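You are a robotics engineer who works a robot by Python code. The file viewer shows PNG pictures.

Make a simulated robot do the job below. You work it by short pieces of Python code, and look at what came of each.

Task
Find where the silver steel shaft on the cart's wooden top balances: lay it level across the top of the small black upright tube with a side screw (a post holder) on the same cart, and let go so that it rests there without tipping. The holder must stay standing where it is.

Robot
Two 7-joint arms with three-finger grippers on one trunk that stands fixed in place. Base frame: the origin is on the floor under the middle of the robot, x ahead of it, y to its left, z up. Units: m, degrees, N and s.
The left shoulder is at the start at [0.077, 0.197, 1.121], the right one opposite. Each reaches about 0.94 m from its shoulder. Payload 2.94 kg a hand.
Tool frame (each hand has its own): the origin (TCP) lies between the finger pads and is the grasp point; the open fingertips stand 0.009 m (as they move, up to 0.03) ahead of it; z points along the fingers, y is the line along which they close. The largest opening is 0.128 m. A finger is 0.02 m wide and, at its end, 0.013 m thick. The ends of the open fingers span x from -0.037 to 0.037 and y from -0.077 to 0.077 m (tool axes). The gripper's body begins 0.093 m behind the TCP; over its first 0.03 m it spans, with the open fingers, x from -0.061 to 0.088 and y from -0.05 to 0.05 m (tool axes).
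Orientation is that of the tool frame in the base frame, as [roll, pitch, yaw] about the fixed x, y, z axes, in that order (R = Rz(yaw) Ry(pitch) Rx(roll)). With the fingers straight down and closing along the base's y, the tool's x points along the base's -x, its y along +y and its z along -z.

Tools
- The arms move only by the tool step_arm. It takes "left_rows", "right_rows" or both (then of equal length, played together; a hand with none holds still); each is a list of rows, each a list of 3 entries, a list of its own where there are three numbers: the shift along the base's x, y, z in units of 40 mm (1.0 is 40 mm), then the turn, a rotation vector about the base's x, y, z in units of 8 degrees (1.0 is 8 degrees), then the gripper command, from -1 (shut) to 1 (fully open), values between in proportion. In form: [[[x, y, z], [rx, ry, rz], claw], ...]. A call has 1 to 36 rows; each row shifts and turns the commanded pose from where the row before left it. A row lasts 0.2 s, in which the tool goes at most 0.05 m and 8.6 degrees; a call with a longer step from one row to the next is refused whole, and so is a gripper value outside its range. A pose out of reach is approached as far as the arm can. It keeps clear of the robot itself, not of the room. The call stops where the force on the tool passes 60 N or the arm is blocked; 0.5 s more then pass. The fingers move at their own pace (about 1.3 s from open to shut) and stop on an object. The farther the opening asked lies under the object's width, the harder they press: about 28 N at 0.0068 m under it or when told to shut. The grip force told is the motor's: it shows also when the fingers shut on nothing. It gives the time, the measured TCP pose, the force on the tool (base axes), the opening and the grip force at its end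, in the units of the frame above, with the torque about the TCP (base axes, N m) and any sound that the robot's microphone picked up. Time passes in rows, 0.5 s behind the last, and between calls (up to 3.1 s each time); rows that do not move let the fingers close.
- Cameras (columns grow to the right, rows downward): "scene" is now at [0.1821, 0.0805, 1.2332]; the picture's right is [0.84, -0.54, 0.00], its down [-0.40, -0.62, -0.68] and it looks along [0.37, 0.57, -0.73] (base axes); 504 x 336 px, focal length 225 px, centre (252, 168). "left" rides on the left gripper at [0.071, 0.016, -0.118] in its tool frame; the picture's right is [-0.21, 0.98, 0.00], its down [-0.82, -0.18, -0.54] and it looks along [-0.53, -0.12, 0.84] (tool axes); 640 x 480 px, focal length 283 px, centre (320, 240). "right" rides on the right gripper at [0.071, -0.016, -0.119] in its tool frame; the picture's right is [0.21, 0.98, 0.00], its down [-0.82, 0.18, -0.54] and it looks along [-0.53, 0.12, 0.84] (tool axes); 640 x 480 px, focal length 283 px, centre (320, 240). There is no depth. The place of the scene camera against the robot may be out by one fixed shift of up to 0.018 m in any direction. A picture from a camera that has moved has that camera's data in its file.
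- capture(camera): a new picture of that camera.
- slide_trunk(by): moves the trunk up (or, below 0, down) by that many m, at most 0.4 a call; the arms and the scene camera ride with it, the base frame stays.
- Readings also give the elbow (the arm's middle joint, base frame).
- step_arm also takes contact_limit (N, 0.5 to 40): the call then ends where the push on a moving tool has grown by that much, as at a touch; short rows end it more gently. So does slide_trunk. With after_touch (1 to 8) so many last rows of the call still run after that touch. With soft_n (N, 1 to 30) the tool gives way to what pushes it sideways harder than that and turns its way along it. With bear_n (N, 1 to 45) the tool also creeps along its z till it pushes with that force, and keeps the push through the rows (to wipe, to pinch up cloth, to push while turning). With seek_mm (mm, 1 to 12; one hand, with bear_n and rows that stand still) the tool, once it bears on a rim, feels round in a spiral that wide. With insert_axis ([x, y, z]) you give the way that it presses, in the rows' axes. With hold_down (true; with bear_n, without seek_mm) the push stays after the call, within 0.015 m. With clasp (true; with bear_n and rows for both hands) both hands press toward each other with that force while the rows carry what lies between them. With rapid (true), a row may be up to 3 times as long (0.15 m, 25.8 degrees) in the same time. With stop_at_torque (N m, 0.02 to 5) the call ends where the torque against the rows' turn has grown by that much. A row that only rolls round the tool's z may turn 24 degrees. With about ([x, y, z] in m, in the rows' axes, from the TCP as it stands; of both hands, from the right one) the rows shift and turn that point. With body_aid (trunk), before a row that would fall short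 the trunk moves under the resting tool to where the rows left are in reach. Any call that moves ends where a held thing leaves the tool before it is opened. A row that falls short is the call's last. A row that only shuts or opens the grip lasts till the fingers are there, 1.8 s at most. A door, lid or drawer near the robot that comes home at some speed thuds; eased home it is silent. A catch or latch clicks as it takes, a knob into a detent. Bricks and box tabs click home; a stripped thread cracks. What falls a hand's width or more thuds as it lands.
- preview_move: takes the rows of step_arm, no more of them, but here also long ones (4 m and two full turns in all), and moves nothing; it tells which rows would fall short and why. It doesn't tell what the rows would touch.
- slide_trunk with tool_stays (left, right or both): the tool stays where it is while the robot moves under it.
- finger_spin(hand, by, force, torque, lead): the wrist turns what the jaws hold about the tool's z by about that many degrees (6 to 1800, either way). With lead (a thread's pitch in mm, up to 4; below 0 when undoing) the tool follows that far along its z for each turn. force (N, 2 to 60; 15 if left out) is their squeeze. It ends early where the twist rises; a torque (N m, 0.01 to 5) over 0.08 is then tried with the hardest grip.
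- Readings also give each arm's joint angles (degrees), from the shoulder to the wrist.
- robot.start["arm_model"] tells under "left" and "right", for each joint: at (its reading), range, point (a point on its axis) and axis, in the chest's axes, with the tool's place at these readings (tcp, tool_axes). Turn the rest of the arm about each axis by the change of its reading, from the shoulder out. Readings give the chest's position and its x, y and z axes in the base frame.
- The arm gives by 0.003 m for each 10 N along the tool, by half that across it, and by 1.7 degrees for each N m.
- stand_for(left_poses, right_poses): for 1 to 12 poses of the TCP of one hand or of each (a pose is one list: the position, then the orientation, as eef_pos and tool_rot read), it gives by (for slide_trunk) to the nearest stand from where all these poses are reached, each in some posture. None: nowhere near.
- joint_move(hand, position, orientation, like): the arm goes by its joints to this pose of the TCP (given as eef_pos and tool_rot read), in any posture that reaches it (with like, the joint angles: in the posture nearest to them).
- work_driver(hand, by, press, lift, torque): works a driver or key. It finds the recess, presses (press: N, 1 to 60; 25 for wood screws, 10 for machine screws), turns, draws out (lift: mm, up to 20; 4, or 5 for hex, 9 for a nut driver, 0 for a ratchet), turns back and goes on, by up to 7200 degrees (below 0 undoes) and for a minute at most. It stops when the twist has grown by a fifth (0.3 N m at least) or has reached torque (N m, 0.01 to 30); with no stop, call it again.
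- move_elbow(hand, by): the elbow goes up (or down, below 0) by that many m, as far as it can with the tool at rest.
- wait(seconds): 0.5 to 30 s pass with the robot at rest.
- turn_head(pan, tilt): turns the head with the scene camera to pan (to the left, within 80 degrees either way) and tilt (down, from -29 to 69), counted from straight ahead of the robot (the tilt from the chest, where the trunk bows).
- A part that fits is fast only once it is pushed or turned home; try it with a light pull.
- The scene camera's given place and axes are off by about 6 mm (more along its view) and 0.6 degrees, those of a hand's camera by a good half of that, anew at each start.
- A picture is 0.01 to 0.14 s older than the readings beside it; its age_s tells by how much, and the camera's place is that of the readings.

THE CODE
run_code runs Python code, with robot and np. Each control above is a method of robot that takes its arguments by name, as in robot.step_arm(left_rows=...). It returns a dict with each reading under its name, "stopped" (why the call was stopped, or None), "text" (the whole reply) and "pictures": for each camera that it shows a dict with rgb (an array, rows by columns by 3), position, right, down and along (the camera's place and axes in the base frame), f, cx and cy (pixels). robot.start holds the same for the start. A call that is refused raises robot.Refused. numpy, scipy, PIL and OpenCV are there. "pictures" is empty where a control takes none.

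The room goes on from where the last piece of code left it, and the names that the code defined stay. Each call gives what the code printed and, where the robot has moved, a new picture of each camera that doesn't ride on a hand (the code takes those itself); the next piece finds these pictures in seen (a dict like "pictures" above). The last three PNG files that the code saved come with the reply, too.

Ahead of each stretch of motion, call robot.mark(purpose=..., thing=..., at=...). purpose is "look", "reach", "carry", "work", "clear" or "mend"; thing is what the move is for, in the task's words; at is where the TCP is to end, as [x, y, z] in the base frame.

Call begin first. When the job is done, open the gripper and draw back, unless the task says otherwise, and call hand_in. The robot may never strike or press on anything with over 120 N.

Request:
begin()

```text
The code runs in /workdir/runs/start0.
time: 0.0
left_eef_pos: [0.4018, 0.4362, 1.1337]
left_tool_rot: [180.0, 0.0, 180.0]
left_ft_force: [-0.9, -0.1, -0.2]
left_torque: [-0.02, 0.03, -0.02]
left_grip_width: 0.1281
left_grasp_force: 0.0
left_joint angles: [-45.8, 100.7, 109.9, 105.1, 112.7, -115.2, 27.0]
left_elbow: [0.1213, 0.5463, 1.2173]
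right_eef_pos: [0.4044, 0.0766, 1.1219]
right_tool_rot: [180.0, 0.0, 180.0]
right_ft_force: [0.5, -0.8, -0.2]
right_torque: [-0.01, -0.03, -0.03]
right_grip_width: 0.1281
right_grasp_force: 0.1
right_joint angles: [131.8, 38.9, -48.9, 109.8, -67.1, 113.3, -72.3]
right_elbow: [0.4704, -0.224, 1.2134]
trunk travel left (down, up): [-0.322, 0.225]
chest position: [0.0699, 0.0009, 1.1183]
chest axes: [[0.8342, -0.0002, -0.5514], [0.0002, 1.0, 0.0], [0.5514, -0.0001, 0.8342]]
head pan, tilt: [57.4, 47.3]
at 0 s; pictures: scene
```

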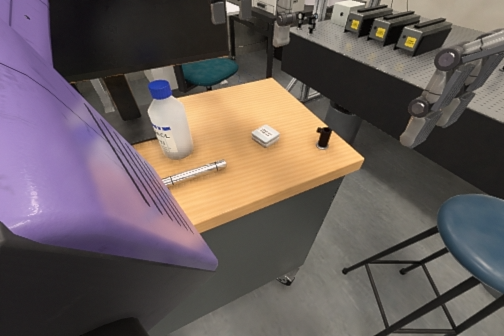

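```python
from PIL import Image
import cv2, json
print(robot.start.keys())
print(robot.start['arm_model'])
def cap(c, name=None, scale=1):
    r = robot.capture(camera=c)
    p = r['pictures'][c]
    im = Image.fromarray(np.asarray(p['rgb']).astype(np.uint8))
    if scale!=1: im = im.resize((im.width*scale, im.height*scale), Image.LANCZOS)
    im.save(name or f'{c}.png')
    return p
ps=cap('scene',scale=3); pl=cap('left',scale=2); pr=cap('right',scale=2)
for p in (ps,pl,pr): print({k:v for k,v in p.items() if k!='rgb'})
```

```text
dict_keys(['stopped', 'text', 'time', 'left_eef_pos', 'left_tool_rot', 'left_ft_force', 'left_torque', 'left_grip_width', 'left_grasp_force', 'left_joint angles', 'left_elbow', 'right_eef_pos', 'right_tool_rot', 'right_ft_force', 'right_torque', 'right_grip_width', 'right_grasp_force', 'right_joint angles', 'right_elbow', 'trunk travel left (down, up)', 'chest position', 'chest axes', 'head pan, tilt', 'pictures', 'arm_model'])
{'left': {'at': [-45.79, 100.71, 109.92, 105.13, 112.72, -115.17, 27.02], 'range': [[-66.0, 170.0], [-23.0, 147.0], [-147.0, 147.0], [2.0, 144.0], [-164.0, 164.0], [-115.0, 115.0], [-172.0, 172.0]], 'point': [[0.02, 0.1256, 0.0], [0.0046, 0.1966, 0.0062], [-0.0043, 0.3028, 0.0301], [-0.0114, 0.5455, 0.1135], [0.0368, 0.5293, 0.2133], [0.1369, 0.4353, 0.3959], [0.1672, 0.4353, 0.35]], 'axis': [[0.0, -0.9553, -0.2955], [0.6973, 0.2118, -0.6847], [0.0809, -0.9725, -0.2184], [0.8983, 0.1661, -0.4068], [-0.438, 0.4115, -0.7992], [-0.3789, -0.8908, -0.251], [-0.5516, -0.0005, 0.8341]], 'slides': [False, False, False, False, False, False, False], 'tcp': [0.2681, 0.4354, 0.1973], 'tool_axes': [[-0.8341, 0.0002, -0.5516], [-0.0001, 1.0, 0.0005], [0.5516, 0.0005, -0.8341]]}, 'right': {'at': [131.8, 38.88, -48.92, 109.76, -67.1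, 113.26, -72.28], 'range': [[-66.0, 170.0], [-23.0, 147.0], [-147.0, 147.0], [2.0, 144.0], [-164.0, 164.0], [-115.0, 115.0], [-172.0, 172.0]], 'point': [[0.02, -0.1256, 0.0], [0.0361, -0.188, 0.0343], [0.1117, -0.2065, 0.1109], [0.281, -0.2227, 0.3032], [0.2505, -0.1244, 0.3473], [0.1475, 0.0755, 0.3874], [0.1778, 0.0755, 0.3415]], 'axis': [[0.0, -0.9553, 0.2955], [0.6665, -0.2203, -0.7122], [0.6927, -0.17, 0.7009], [-0.6835, -0.4651, 0.5627], [-0.451, 0.8751, 0.1756], [-0.7947, -0.3041, -0.5253], [0.5513, 0.0002, -0.8343]], 'slides': [False, False, False, False, False, False, False], 'tcp': [0.2787, 0.0756, 0.1889], 'tool_axes': [[-0.8343, 0.0002, -0.5513], [0.0, 1.0, 0.0003], [0.5513, 0.0002, -0.8343]]}}
{'position': array([0.1821, 0.0805, 1.2332]), 'right': array([ 0.8425, -0.5387,  0.    ]), 'down': array([-0.3956, -0.6188, -0.6786]), 'along': array([ 0.3656,  0.5717, -0.7345]), 'f': 225.2, 'cx': 252.0, 'cy': 168.0, 'age_s': 0.103}
{'position': array([0.3311, 0.4518, 1.2539]), 'right': array([2.144e-01, 9.767e-01, 3.000e-04]), 'down': array([ 0.8215, -0.1805,  0.5408]), 'along': array([ 0.5283, -0.1158, -0.8411]), 'f': 283.2, 'cx': 320.0, 'cy': 240.0, 'age_s': 0.091}
{'position': array([0.3353, 0.0607, 1.2397]), 'right': array([-2.129e-01,  9.771e-01,  8.000e-04]), 'down': array([0.823 , 0.179 , 0.5391]), 'along': array([ 0.5265,  0.1154, -0.8423]), 'f': 283.2, 'cx': 320.0, 'cy': 240.0, 'age_s': 0.097}
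at 0 s; pictures: scene.png, left.png, right.png
```

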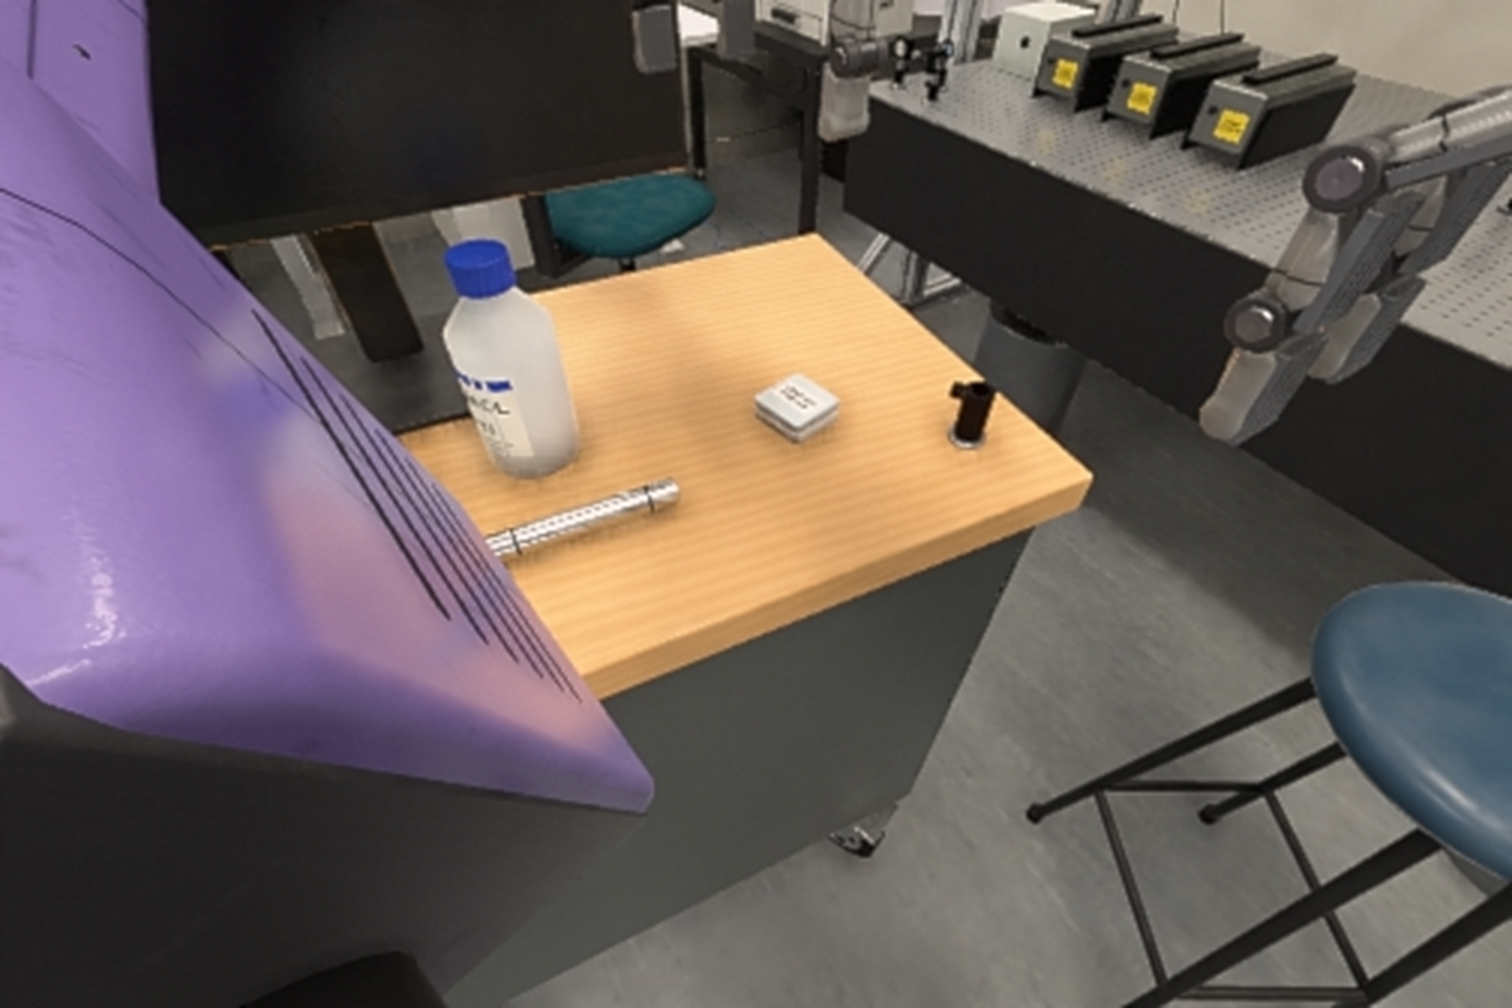

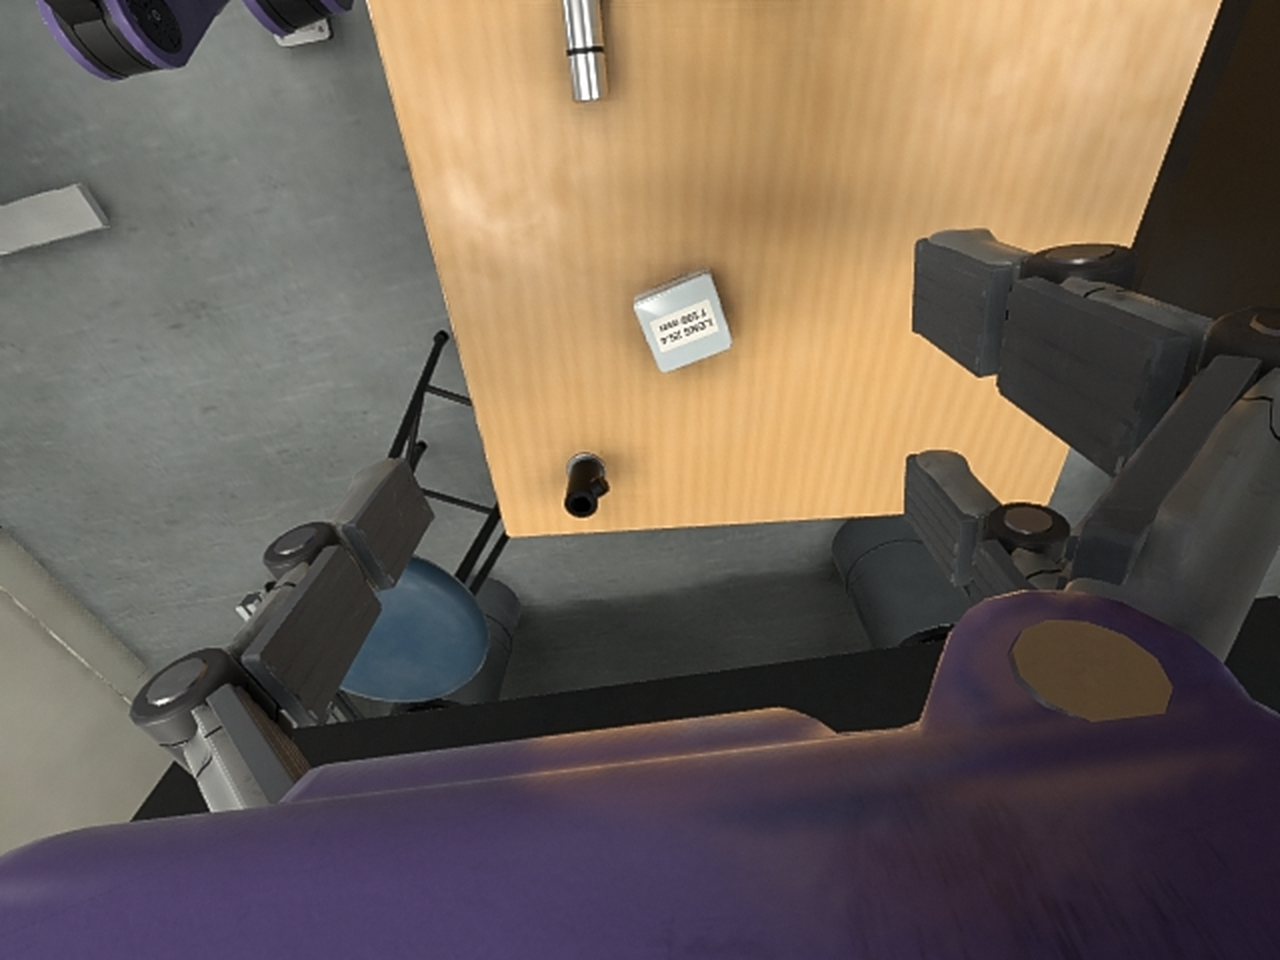

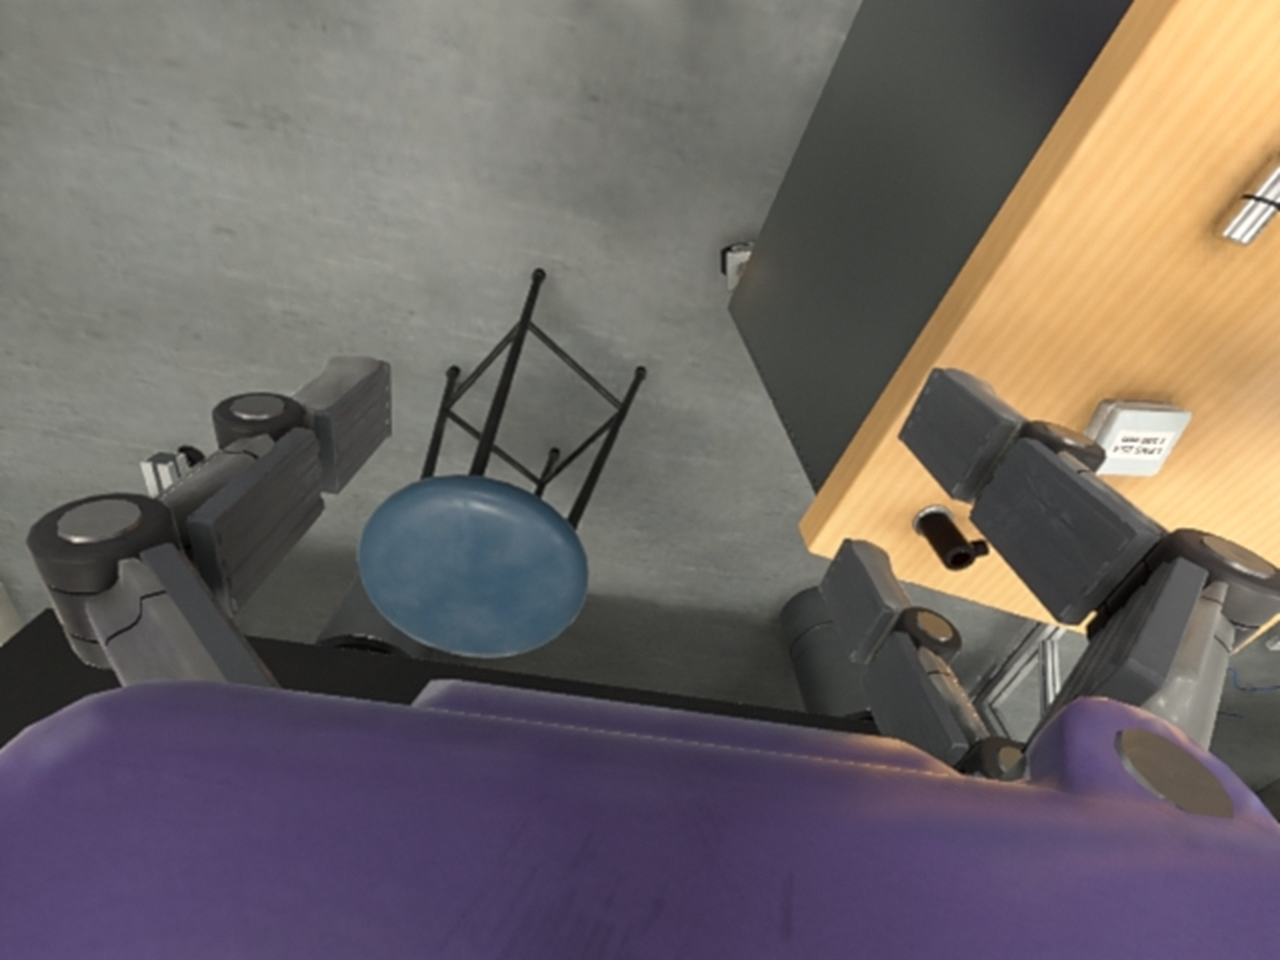

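```python
def ray(p,u,v):
    d=np.array(p['along'])+np.array(p['right'])*(u-p['cx'])/p['f']+np.array(p['down'])*(v-p['cy'])/p['f']
    return np.array(p['position']), d/np.linalg.norm(d)
def tri(obs):
    A=np.zeros((3,3));b=np.zeros(3)
    for p,u,v in obs:
        o,d=ray(p,u,v);M=np.eye(3)-np.outer(d,d);A+=M;b+=M@o
    X=np.linalg.solve(A,b)
    res=[np.linalg.norm(np.cross(X-ray(p,u,v)[0],ray(p,u,v)[1])) for p,u,v in obs]
    return X.round(4),np.round(res,4)
def onz(p,u,v,z):
    o,d=ray(p,u,v);return o+d*(z-o[2])/d[2]
def proj(p,X):
    d=np.array(X)-p['position'];z=d@p['along']
    return np.array([p['cx']+p['f']*(d@p['right'])/z,p['cy']+p['f']*(d@p['down'])/z])
def crop(p,u0,v0,u1,v1,s=8):
    im=Image.fromarray(np.asarray(p['rgb']).astype(np.uint8)).crop((u0,v0,u1,v1))
    return im.resize((im.width*s,im.height*s),Image.BICUBIC)
def sheet(ims,name):
    W=sum(i.width for i in ims);H=max(i.height for i in ims)
    S=Image.new('RGB',(W,H));x=0
    for i in ims:S.paste(i,(x,0));x+=i.width
    S.save(name)
print('corner',tri([(ps,1091/3,474/3),(pl,509/2,536/2),(pr,808/2,549/2)]))
print('corner hand',tri([(pl,509/2,536/2),(pr,808/2,549/2)]))
print('holder top',tri([(ps,981/3,388/3),(pl,581/2,502/2),(pr,959/2,558/2)]))
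print('holder top',tri([(pl,581/2,502/2),(pr,959/2,558/2)]))
print('shaft end',tri([(ps,676/3,490/3),(pl,590/2,97/2),(pr,1235/2,238/2)]))
sheet([crop(ps,300,110,350,160,10),crop(pl,270,218,320,268,10),crop(pr,450,245,500,295,10)],'a.png')
sheet([crop(ps,150,140,250,200,12)],'b.png')
sheet([crop(pl,265,0,325,70,10),crop(pr,580,65,640,135,10)],'c.png')
```

```text
corner (array([0.6166, 0.2674, 0.852 ]), array([0.0067, 0.001 , 0.0059]))
corner hand (array([0.6128, 0.2709, 0.8576]), array([0.0001, 0.0001]))
holder top (array([0.5619, 0.3542, 0.9045]), array([0.0075, 0.0022, 0.0063]))
holder top (array([0.558 , 0.3573, 0.9094]), array([0.0008, 0.0008]))
shaft end (array([0.3196, 0.4236, 0.8649]), array([0.0098, 0.0041, 0.007 ]))
at 0 s; pictures: a.png, b.png, c.png
```

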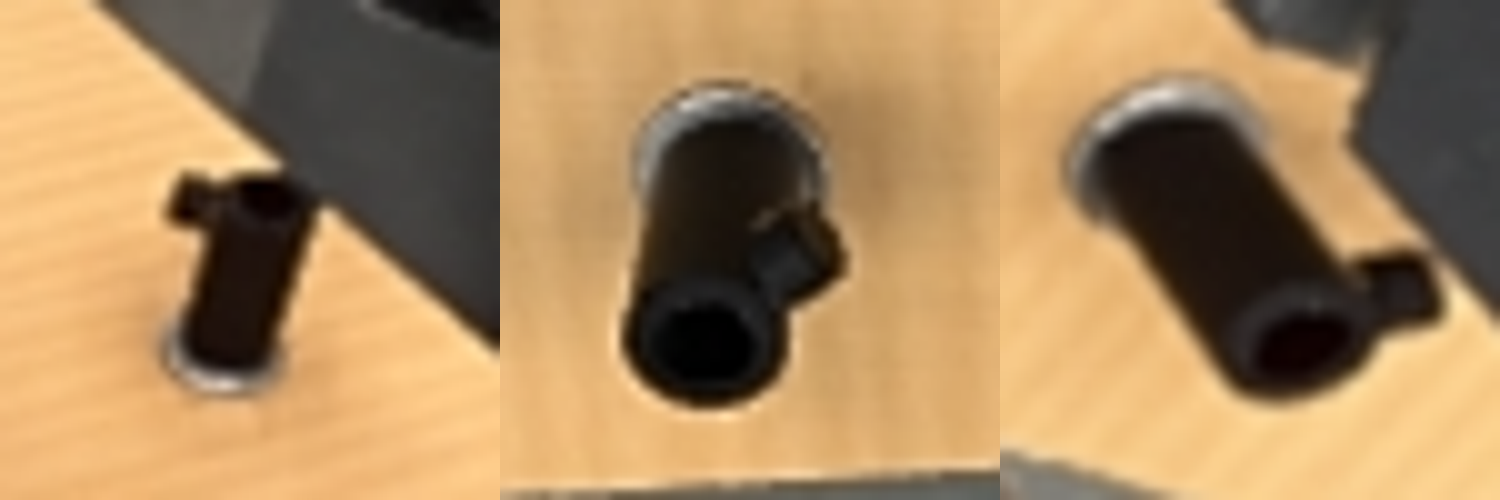

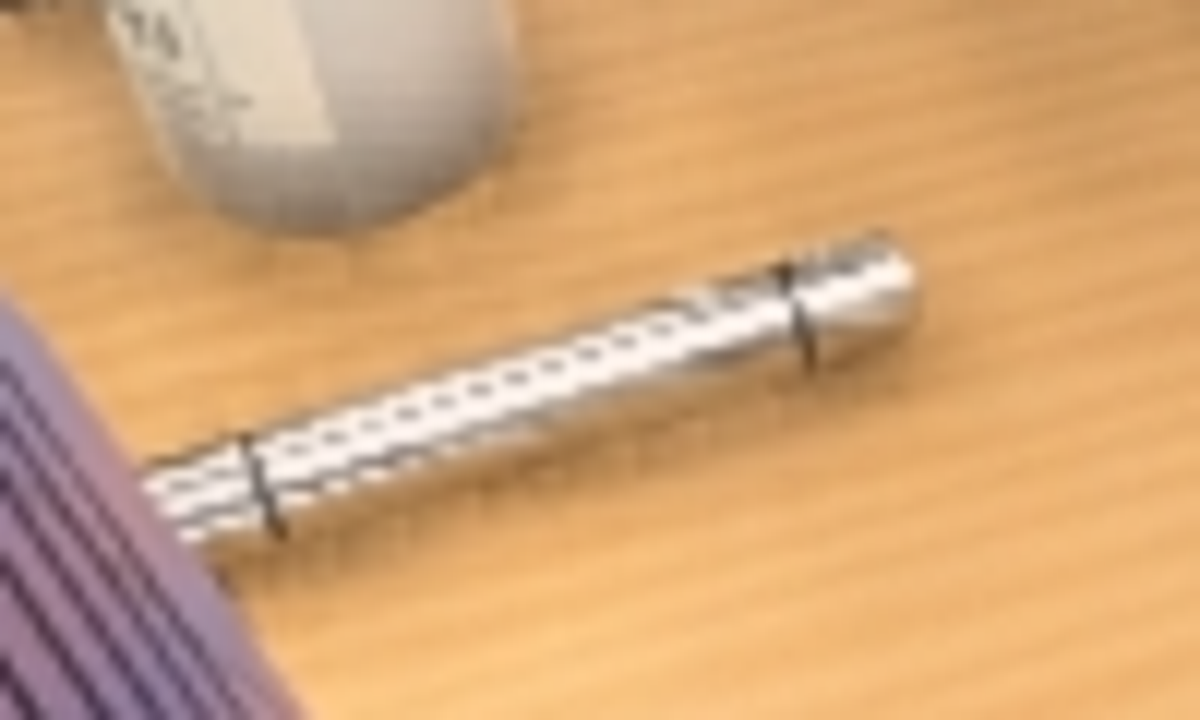

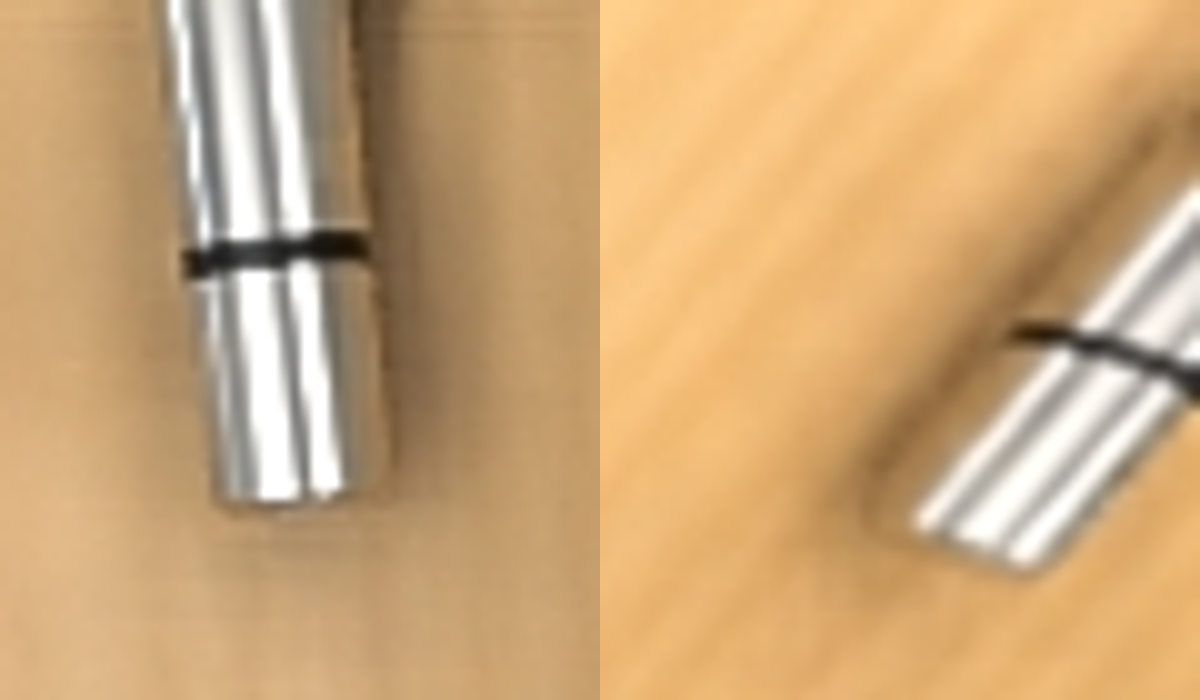

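```python
print('holder top',tri([(pl,270+(706-500)/10,218+342/10),(pr,450+(1298-1000)/10,245+342/10)]))
print('holder base',tri([(pl,270+(730-500)/10,218+172/10),(pr,450+(1166-1000)/10,245+152/10)]))
print('shaft end',tri([(pl,265+30.6,49.0),(pr,580+37.5,65+52)]))
print('shaft ring',tri([(pl,265+27.6,25.3),(pr,580+51.5,65+36)]))
# scene offset estimate
for X,uv in (([0.6128,0.2709,0.8576],(1091/3,474/3)),([0.558,0.3573,0.9094],(300+27.2,110+19.5))):
    print(proj(ps,X),uv)
zs=0.868
for uv in ((150+900/12,140+285/12),(150+795/12,140+315/12),(150+262/12,140+487/12),(150+165/12,140+515/12)):
    print(onz(ps,*uv,zs))
for uv in ((295.6,49),(292.6,25.3),(290.8,0)): print('L',onz(pl,*uv,zs))
print('bottle',onz(ps,535/3,445/3,0.855), onz(ps,530/3,478/3,0.855))
for z in (1.0,1.03,1.05,1.07): print(z,onz(ps,478/3,255/3,z))
print('table',onz(ps,815/3,233/3,.855),onz(ps,600/3,668/3,.855),onz(ps,400/3,433/3,.855),onz(ps,540/3,295/3,.855))
print('box',onz(pl,342,163,.875))
```

```text
holder top (array([0.5585, 0.3573, 0.9106]), array([0., 0.]))
holder base (array([0.5576, 0.3574, 0.8638]), array([0.0001, 0.0001]))
shaft end (array([0.3168, 0.4269, 0.8696]), array([0.0002, 0.0002]))
shaft ring (array([0.2969, 0.4293, 0.87  ]), array([0.0011, 0.0011]))
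[360.11396221 154.15960298] (363.6666666666667, 158.0)
[322.73917622 125.67930967] (327.2, 129.5)
[0.31976886 0.4083909  0.868     ]
[0.29975357 0.41204562 0.868     ]
[0.20270577 0.42512014 0.868     ]
[0.18643055 0.42806712 0.868     ]
L [0.31694847 0.42676954 0.868     ]
L [0.2955549  0.42914293 0.868     ]
L [0.27467693 0.43293055 0.868     ]
bottle [0.25186137 0.52967538 0.855     ] [0.23495168 0.49464906 0.855     ]
1.0 [0.26140328 0.5722445  1.        ]
1.03 [0.25120132 0.50898406 1.03      ]
1.05 [0.24440001 0.46681043 1.05      ]
1.07 [0.2375987 0.4246368 1.07     ]
table [0.67120326 0.71277808 0.855     ] [0.21365676 0.31008653 0.855     ] [0.16112982 0.60549432 0.855     ] [0.33971829 0.75486506 0.855     ]
box [0.45441804 0.45530871 0.875     ]
at 0 s; pictures: none, as the robot has not moved
```

```python
r=robot.capture(camera='left'); print(r['text'])
for i in range(5):
    r=robot.capture(camera='left'); print(r.get('time'),r.get('left_ft_force'),r.get('left_torque'))
from scipy.spatial.transform import Rotation as Rot
pv=robot.preview_move(left_rows=[[[(0.20-0.4018)/.04,0,(1.09-1.1337)/.04],[0,0,-1],0],[[0,0,(0.89-1.09)/.04],[0,0,0],0]])
print(pv['text'])
print(robot.stand_for(left_poses=[[0.2,0.44,1.09,180,0,172],[0.2,0.44,0.89,180,0,172],[0.558,0.357,0.94,180,0,172]])['text'])
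```

```text
taken
None None None
None None None
None None None
None None None
None None None
left hand would fall short: row 2 (row 2: joint 1, 4 at its end (1 is at the shoulder); short by 0.051 m and 0.0 degrees; the last pose is in reach with the trunk moved by 0.05 m; with body_aid the robot looks for a place from which the rows are in reach)
by: -0.1
at 0 s; pictures: scene
```

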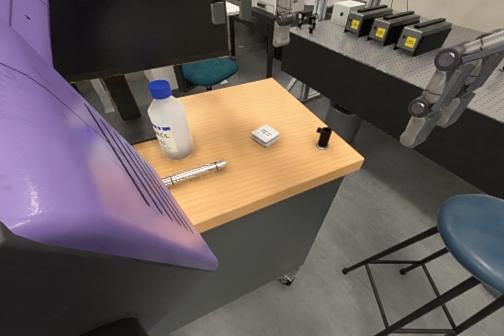

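```python
from scipy.optimize import least_squares
# fit the scene camera's shift
pts=[([0.6128,0.2709,0.8576],(1091/3,474/3)),([0.5585,0.3573,0.9106],(327.2,129.5)),([0.3168,0.4269,0.8696],(225,163.75)),([0.2969,0.4293,0.87],(216.25,166.25))]
def shifted(p,s):
    q=dict(p);q['position']=np.array(p['position'])+s;return q
f=least_squares(lambda s:np.concatenate([proj(shifted(ps,s),X)-uv for X,uv in pts]+[s*30]),np.zeros(3));print(f.x,f.fun.round(2))
SS=f.x; ps2=shifted(ps,SS)
print('ring2',onz(ps2,150+262/12,140+487/12,.869),'hidden at',onz(ps2,150+165/12,140+515/12,.869))
print('stand foot',onz(ps2,392/3,358/3,.87))
print('bottle',onz(ps2,535/3,440/3,.857),onz(ps2,530/3,478/3,.857))
for z in (1.0,1.02,1.04):print(onz(ps2,478/3,255/3,z))
for z in (0.95,1.0,1.05):
    print(z,'mon',onz(ps2,690/3,170/3,z).round(3),onz(ps2,200/3,243/3,z).round(3),'L',onz(pl,610,0,z).round(3),onz(pl,568,125,z).round(3))
AM=robot.start['arm_model']['left']
def fk(q,cp,ca):
    R=np.eye(3);t=np.zeros(3);P=[]
    for i in range(7):
        a=np.array(AM['axis'][i]);p=np.array(AM['point'][i])
        P.append(R@p+t)
        Ri=Rot.from_rotvec(a/np.linalg.norm(a)*np.radians(q[i]-AM['at'][i])).as_matrix()
        t=t+R@(p-Ri@p);R=R@Ri
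    C=np.array(ca).T
    tcp=cp+C@(R@np.array(AM['tcp'])+t); TA=C@R@np.array(AM['tool_axes']).T
    return tcp,TA,[cp+C@p for p in P]
cp=np.array(robot.start['chest position']);ca=robot.start['chest axes']
print(fk(AM['at'],cp,ca))
for x in (0.26,0.24,0.22,0.2,0.18,0.16):
    pv=robot.preview_move(left_rows=[[[(x-0.4018)/.04,0,(1.07-1.1337)/.04],[0,0,-1],0],[[0,0,(0.89-1.07)/.04],[0,0,0],0]])
    print(x,pv['text'])
```

```text
[-0.0058534   0.01033033  0.00905015] [ 0.21  0.45 -0.16  0.22 -0.27 -0.4   0.19 -0.26 -0.18  0.31  0.27]
ring2 [0.19730659 0.44304697 0.869     ] hidden at [0.18067261 0.44605891 0.869     ]
stand foot [0.17445351 0.72132424 0.87      ]
bottle [0.24952383 0.55443997 0.857     ] [0.23008351 0.51269967 0.857     ]
[0.25862753 0.6016587  1.        ]
[0.25182622 0.55948507 1.02      ]
[0.24502491 0.51731145 1.04      ]
0.95 mon [0.527 0.772 0.95 ] [0.068 0.867 0.95 ] L [0.343 0.694 0.95 ] [0.441 0.685 0.95 ]
1.0 mon [0.467 0.656 1.   ] [0.087 0.734 1.   ] L [0.341 0.655 1.   ] [0.423 0.646 1.   ]
1.05 mon [0.407 0.539 1.05 ] [0.105 0.601 1.05 ] L [0.339 0.615 1.05 ] [0.405 0.608 1.05 ]
(array([0.40242732, 0.43622665, 1.13505732]), array([[-9.9995842e-01,  3.9228000e-04,  2.2208000e-04],
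       [ 4.2198000e-04,  9.9999997e-01,  4.7309000e-04],
       [-2.2198000e-04,  4.7224000e-04, -9.9995846e-01]]), [array([0.08660912, 0.126496  , 1.107272  ]), array([0.07719532, 0.19749846, 1.1209356 ]), array([0.08297064, 0.30369785, 1.14578044]), array([0.12308312, 0.54639093, 1.21926766]), array([0.21831804, 0.53017131, 1.27594334]), array([0.4024883 , 0.43613303, 1.37307312]), array([0.4024553 , 0.43613156, 1.31807592])])
0.26 every row is in reach
0.24 every row is in reach
0.22 every row is in reach
0.2 left hand would fall short: row 2 (row 2: joint 4 at its end (1 is at the shoulder); short by 0.055 m and 0.0 degrees; the last pose is in reach with the trunk moved by 0.05 m; with body_aid the robot looks for a place from which the rows are in reach)
0.18 left hand would fall short: row 2 (row 2: joint 4 at its end (1 is at the shoulder); short by 0.079 m and 0.0 degrees; the last pose is in reach with the trunk moved by 0.1 m; with body_aid the robot looks for a place from which the rows are in reach)
0.16 left hand would fall short: row 2 (row 2: joint 4, 6 at its end (1 is at the shoulder); short by 0.105 m and 0.0 degrees; the last pose is in reach with the trunk moved by 0.1 m; with body_aid the robot looks for a place from which the rows are in reach)
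at 0 s; pictures: scene
```

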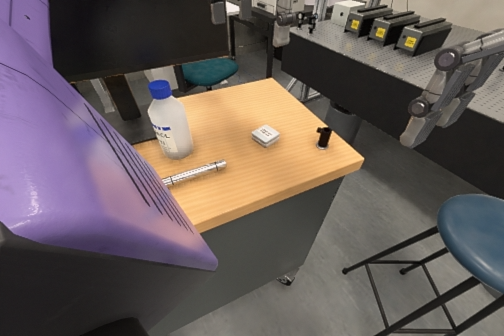

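```python
robot.mark(purpose='reach',thing='silver steel shaft',at=[0.20,0.44,1.07])
r=robot.slide_trunk(by=0.12,tool_stays='left'); print(r['text']); last=r
for x in (0.2,0.16,0.12):
    pv=robot.preview_move(left_rows=[[[(x-0.4018)/.04,0,(1.07-1.1337)/.04],[0,0,-1],0],[[0,0,(0.89-1.07)/.04],[0,0,0],0],[[0,0,(0.98-.89)/.04],[0,0,0],0],[[(0.558-x)/.04,(0.357-0.436)/.04,0],[0,0,0],0],[[0,0,-1],[0,0,0],0]])
    print(x,pv['text'])
```

```text
time: 2.5
left_eef_pos: [0.4022, 0.4363, 1.1332]
left_tool_rot: [180.0, 0.0, 180.0]
left_ft_force: [0.1, 0.3, 0.2]
left_torque: [0.03, 0.01, 0.01]
left_grip_width: 0.1281
left_grasp_force: 0.1
left_joint angles: [-56.8, 100.3, 91.9, 111.9, 107.5, -94.2, 24.4]
left_elbow: [0.0861, 0.5459, 1.3413]
right_eef_pos: [0.4065, 0.075, 1.2414]
right_tool_rot: [180.0, -0.1, 180.0]
right_ft_force: [-0.7, 0.3, 0.0]
right_torque: [-0.01, -0.02, -0.01]
right_grip_width: 0.1281
right_grasp_force: 0.0
right_joint angles: [121.9, 36.4, -46.8, 106.2, -69.9, 115.2, -76.2]
right_elbow: [0.4503, -0.221, 1.3277]
trunk travel left (down, up): [-0.442, 0.105]
chest position: [0.0467, -0.0004, 1.2337]
chest axes: [[0.9046, 0.0, -0.4262], [0.0, 1.0, 0.0], [0.4262, 0.0, 0.9046]]
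head pan, tilt: [57.4, 47.3]
0.2 every row is in reach
0.16 left hand would fall short: row 1, 2, 3 (row 1: joint 1, 4 at its end (1 is at the shoulder); short by 0.006 m and 0.0 degrees; another posture of the arm reaches the last pose; with body_aid the robot looks for a place from which the rows are in reach)
0.12 left hand would fall short: row 1, 2, 3, 4 (row 1: joint 4 at its end (1 is at the shoulder); short by 0.042 m and 1.0 degrees; another posture of the arm reaches the last pose; with body_aid the robot looks for a place from which the rows are in reach)
at 2 s; pictures: scene
```

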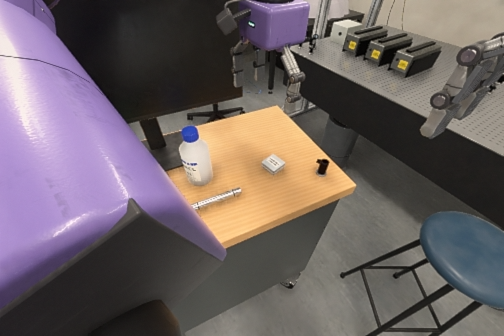

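```python
ps_b=seen['scene']
def g_of(w): return float(np.clip(2*w/0.128-1,-1,1))
state={'pos':np.array(last['left_eef_pos']),'R':Rot.from_euler('xyz',last['left_tool_rot'],degrees=True),'g':1.0}
def rows_to(pos,rot=None,w=None,vmax=0.03,n=None):
    p0=state['pos'];R0=state['R'];pos=np.array(pos,float)
    R1=R0 if rot is None else (rot if isinstance(rot,Rot) else Rot.from_euler('xyz',rot,degrees=True))
    rv=(R1*R0.inv()).as_rotvec(degrees=True);d=pos-p0
    g1=state['g'] if w is None else g_of(w)
    if n is None: n=int(max(2,np.ceil(1.5*np.linalg.norm(d)/vmax),np.ceil(1.5*np.linalg.norm(rv)/7)))
    t=np.linspace(0,1,n+1);s=3*t**2-2*t**3;ds=np.diff(s)
    rows=[[(d*k/0.04).tolist(),(rv*k/8).tolist(),g1] for k in ds]
    return rows,pos,R1,g1
def go(pos,rot=None,w=None,vmax=0.03,n=None,still=0,**kw):
    global last
    rows,pos,R1,g1=rows_to(pos,rot,w,vmax,n)
    rows+= [[[0,0,0],[0,0,0],g1]]*still
    r=robot.step_arm(left_rows=rows,**kw);last=r
    state.update(pos=pos,R=R1,g=g1)
    if r['stopped']: state['pos']=np.array(r['left_eef_pos'])
    show(r);return r
def show(r):
    print('\n'.join(l for l in r['text'].split('\n') if not l.startswith(('right_','chest axes','head','trunk travel'))), '| stopped:',r['stopped'])
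robot.mark(purpose='reach',thing='silver steel shaft',at=[0.20,0.442,1.065])
r=go([0.20,0.442,1.065],[180,0,172],w=0.05)
pl2=cap('left',scale=2);ps3=cap('scene',scale=3)
```

```text
time: 5.1
left_eef_pos: [0.2, 0.4424, 1.0669]
left_tool_rot: [179.9, 0.0, 171.8]
left_ft_force: [0.8, -0.2, -0.2]
left_torque: [0.01, 0.04, 0.0]
left_grip_width: 0.0505
left_grasp_force: 0.1
left_joint angles: [-49.9, 63.9, 82.7, 141.1, 101.6, -96.7, 9.6]
left_elbow: [-0.1281, 0.5143, 1.2596]
left joints allow a turn about the tool's z of: [180.0, -160.0]
chest position: [0.0468, -0.0004, 1.2335] | stopped: None
at 5 s; pictures: scene, left.png, scene.png
```

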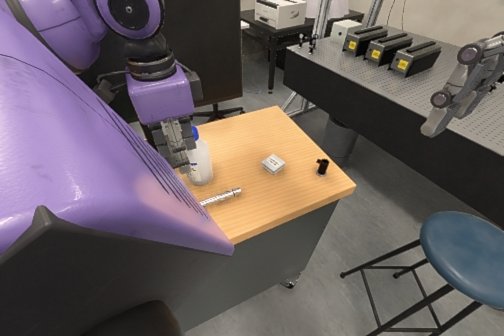

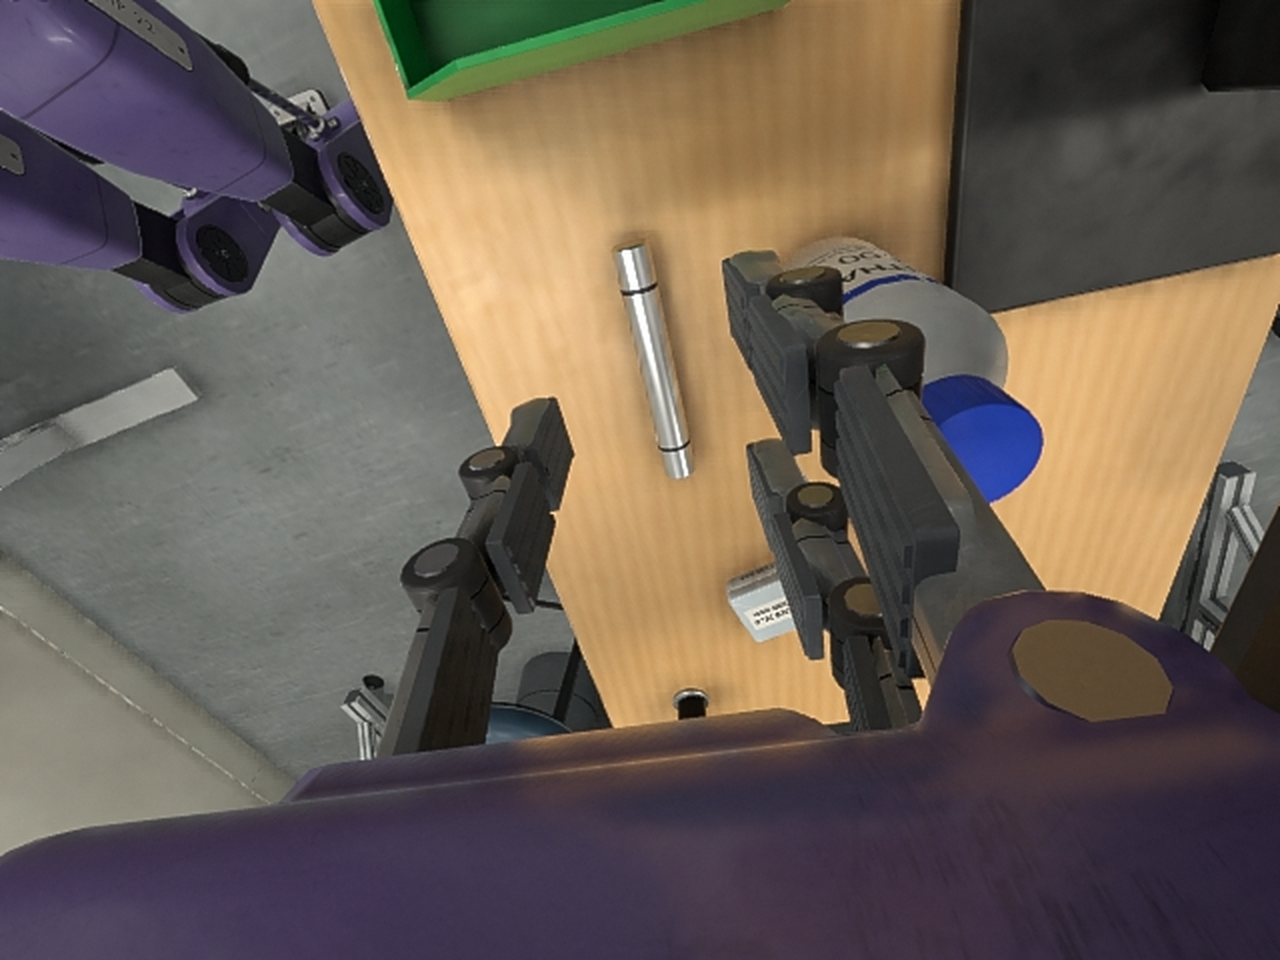

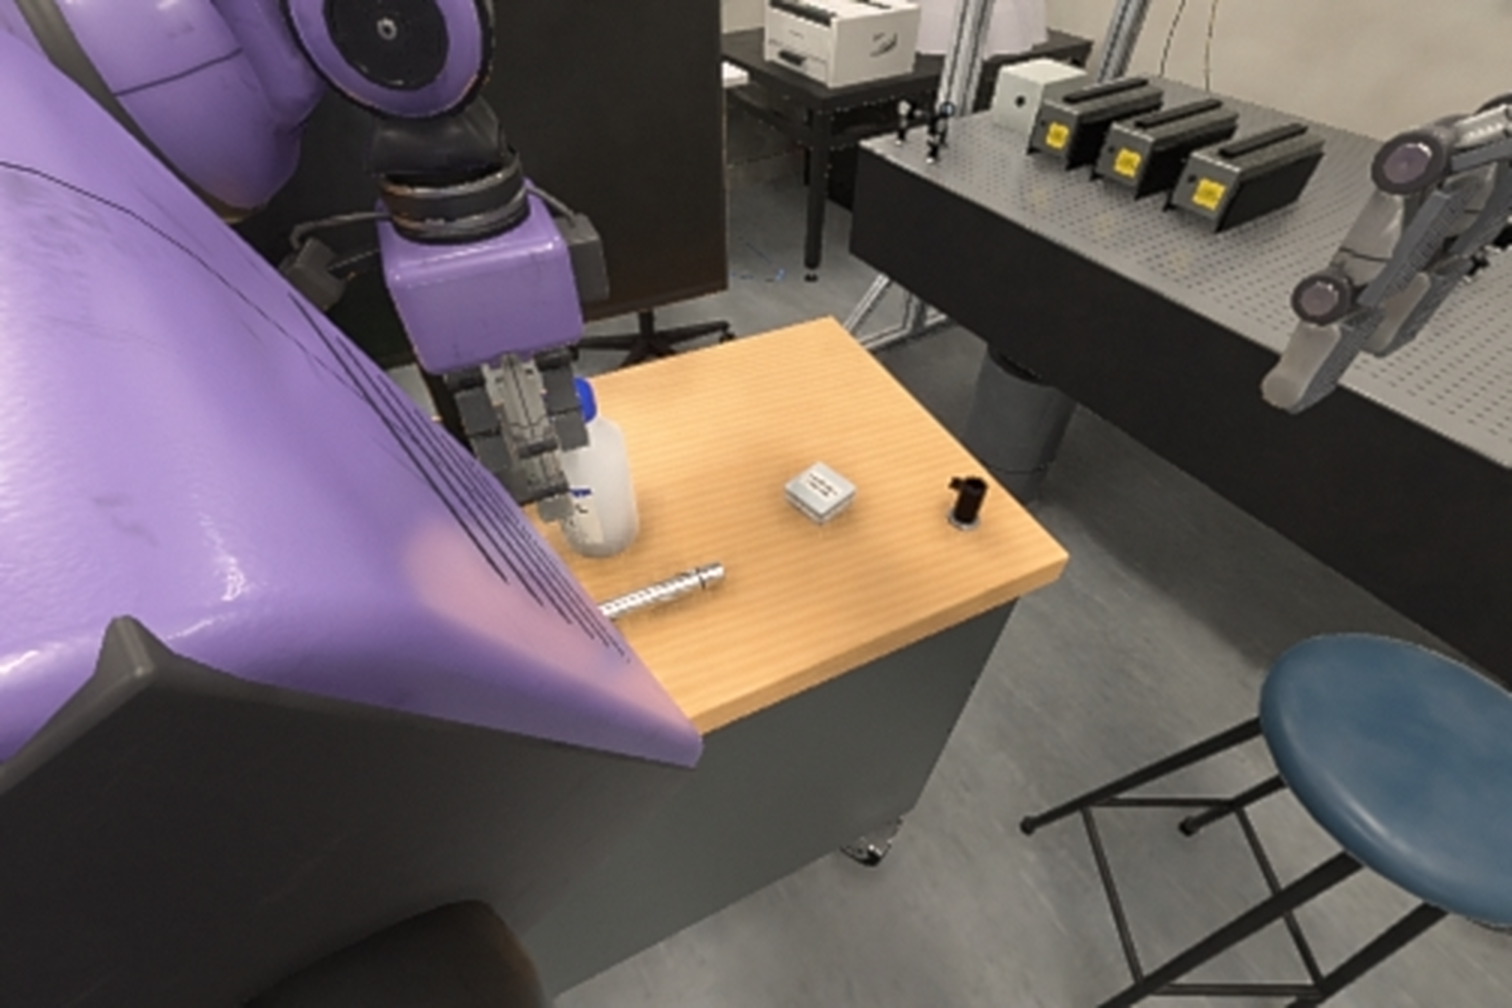

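```python
sheet([crop(pl2,295,110,355,250,8),crop(pl2,230,185,300,270,8)],'a.png')
sheet([crop(pl2,350,110,530,270,6)],'b.png')
print({k:v for k,v in pl2.items() if k!='rgb'})
for i in range(3):
    r=robot.wait(seconds=2.0); print(r['left_ft_force'],r['left_torque'])
print(r['text'])
```

```text
{'position': array([0.1324, 0.4671, 1.1855]), 'right': array([0.35  , 0.9367, 0.0022]), 'down': array([ 0.788 , -0.2957,  0.5399]), 'along': array([ 0.5064, -0.1872, -0.8418]), 'f': 283.2, 'cx': 320.0, 'cy': 240.0, 'age_s': 0.106}
[0.4, 0.5, 0.2] [0.01, 0.0, 0.02]
[-0.7, -0.1, 0.0] [0.0, -0.04, 0.05]
[0.0, 0.9, 0.8] [-0.03, -0.01, 0.01]
time: 11.1
left_eef_pos: [0.2004, 0.4423, 1.0669]
left_tool_rot: [180.0, 0.1, 172.0]
left_ft_force: [0.0, 0.9, 0.8]
left_mean force: [0.15, 0.15, -0.07]
left_torque: [-0.03, -0.01, 0.01]
left_grip_width: 0.0505
left_grasp_force: 0.0
left_joint angles: [-49.8, 63.9, 82.6, 141.1, 101.6, -96.6, 9.7]
left_elbow: [-0.1281, 0.5143, 1.2596]
right_eef_pos: [0.4066, 0.0763, 1.2428]
right_tool_rot: [180.0, 0.0, 180.0]
right_ft_force: [-0.2, 0.8, -0.7]
right_mean force: [0.13, 0.08, 0.03]
right_torque: [-0.01, 0.04, 0.01]
right_grip_width: 0.1281
right_grasp_force: 0.0
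right_joint angles: [122.1, 36.4, -46.8, 106.2, -69.9, 115.2, -76.2]
right_elbow: [0.4484, -0.2193, 1.3296]
trunk travel left (down, up): [-0.442, 0.105]
chest position: [0.0466, -0.0004, 1.2335]
chest axes: [[0.9045, 0.0, -0.4264], [0.0, 1.0, 0.0], [0.4264, 0.0, 0.9045]]
head pan, tilt: [57.4, 47.3]
at 11 s; pictures: scene, a.png, b.png
```

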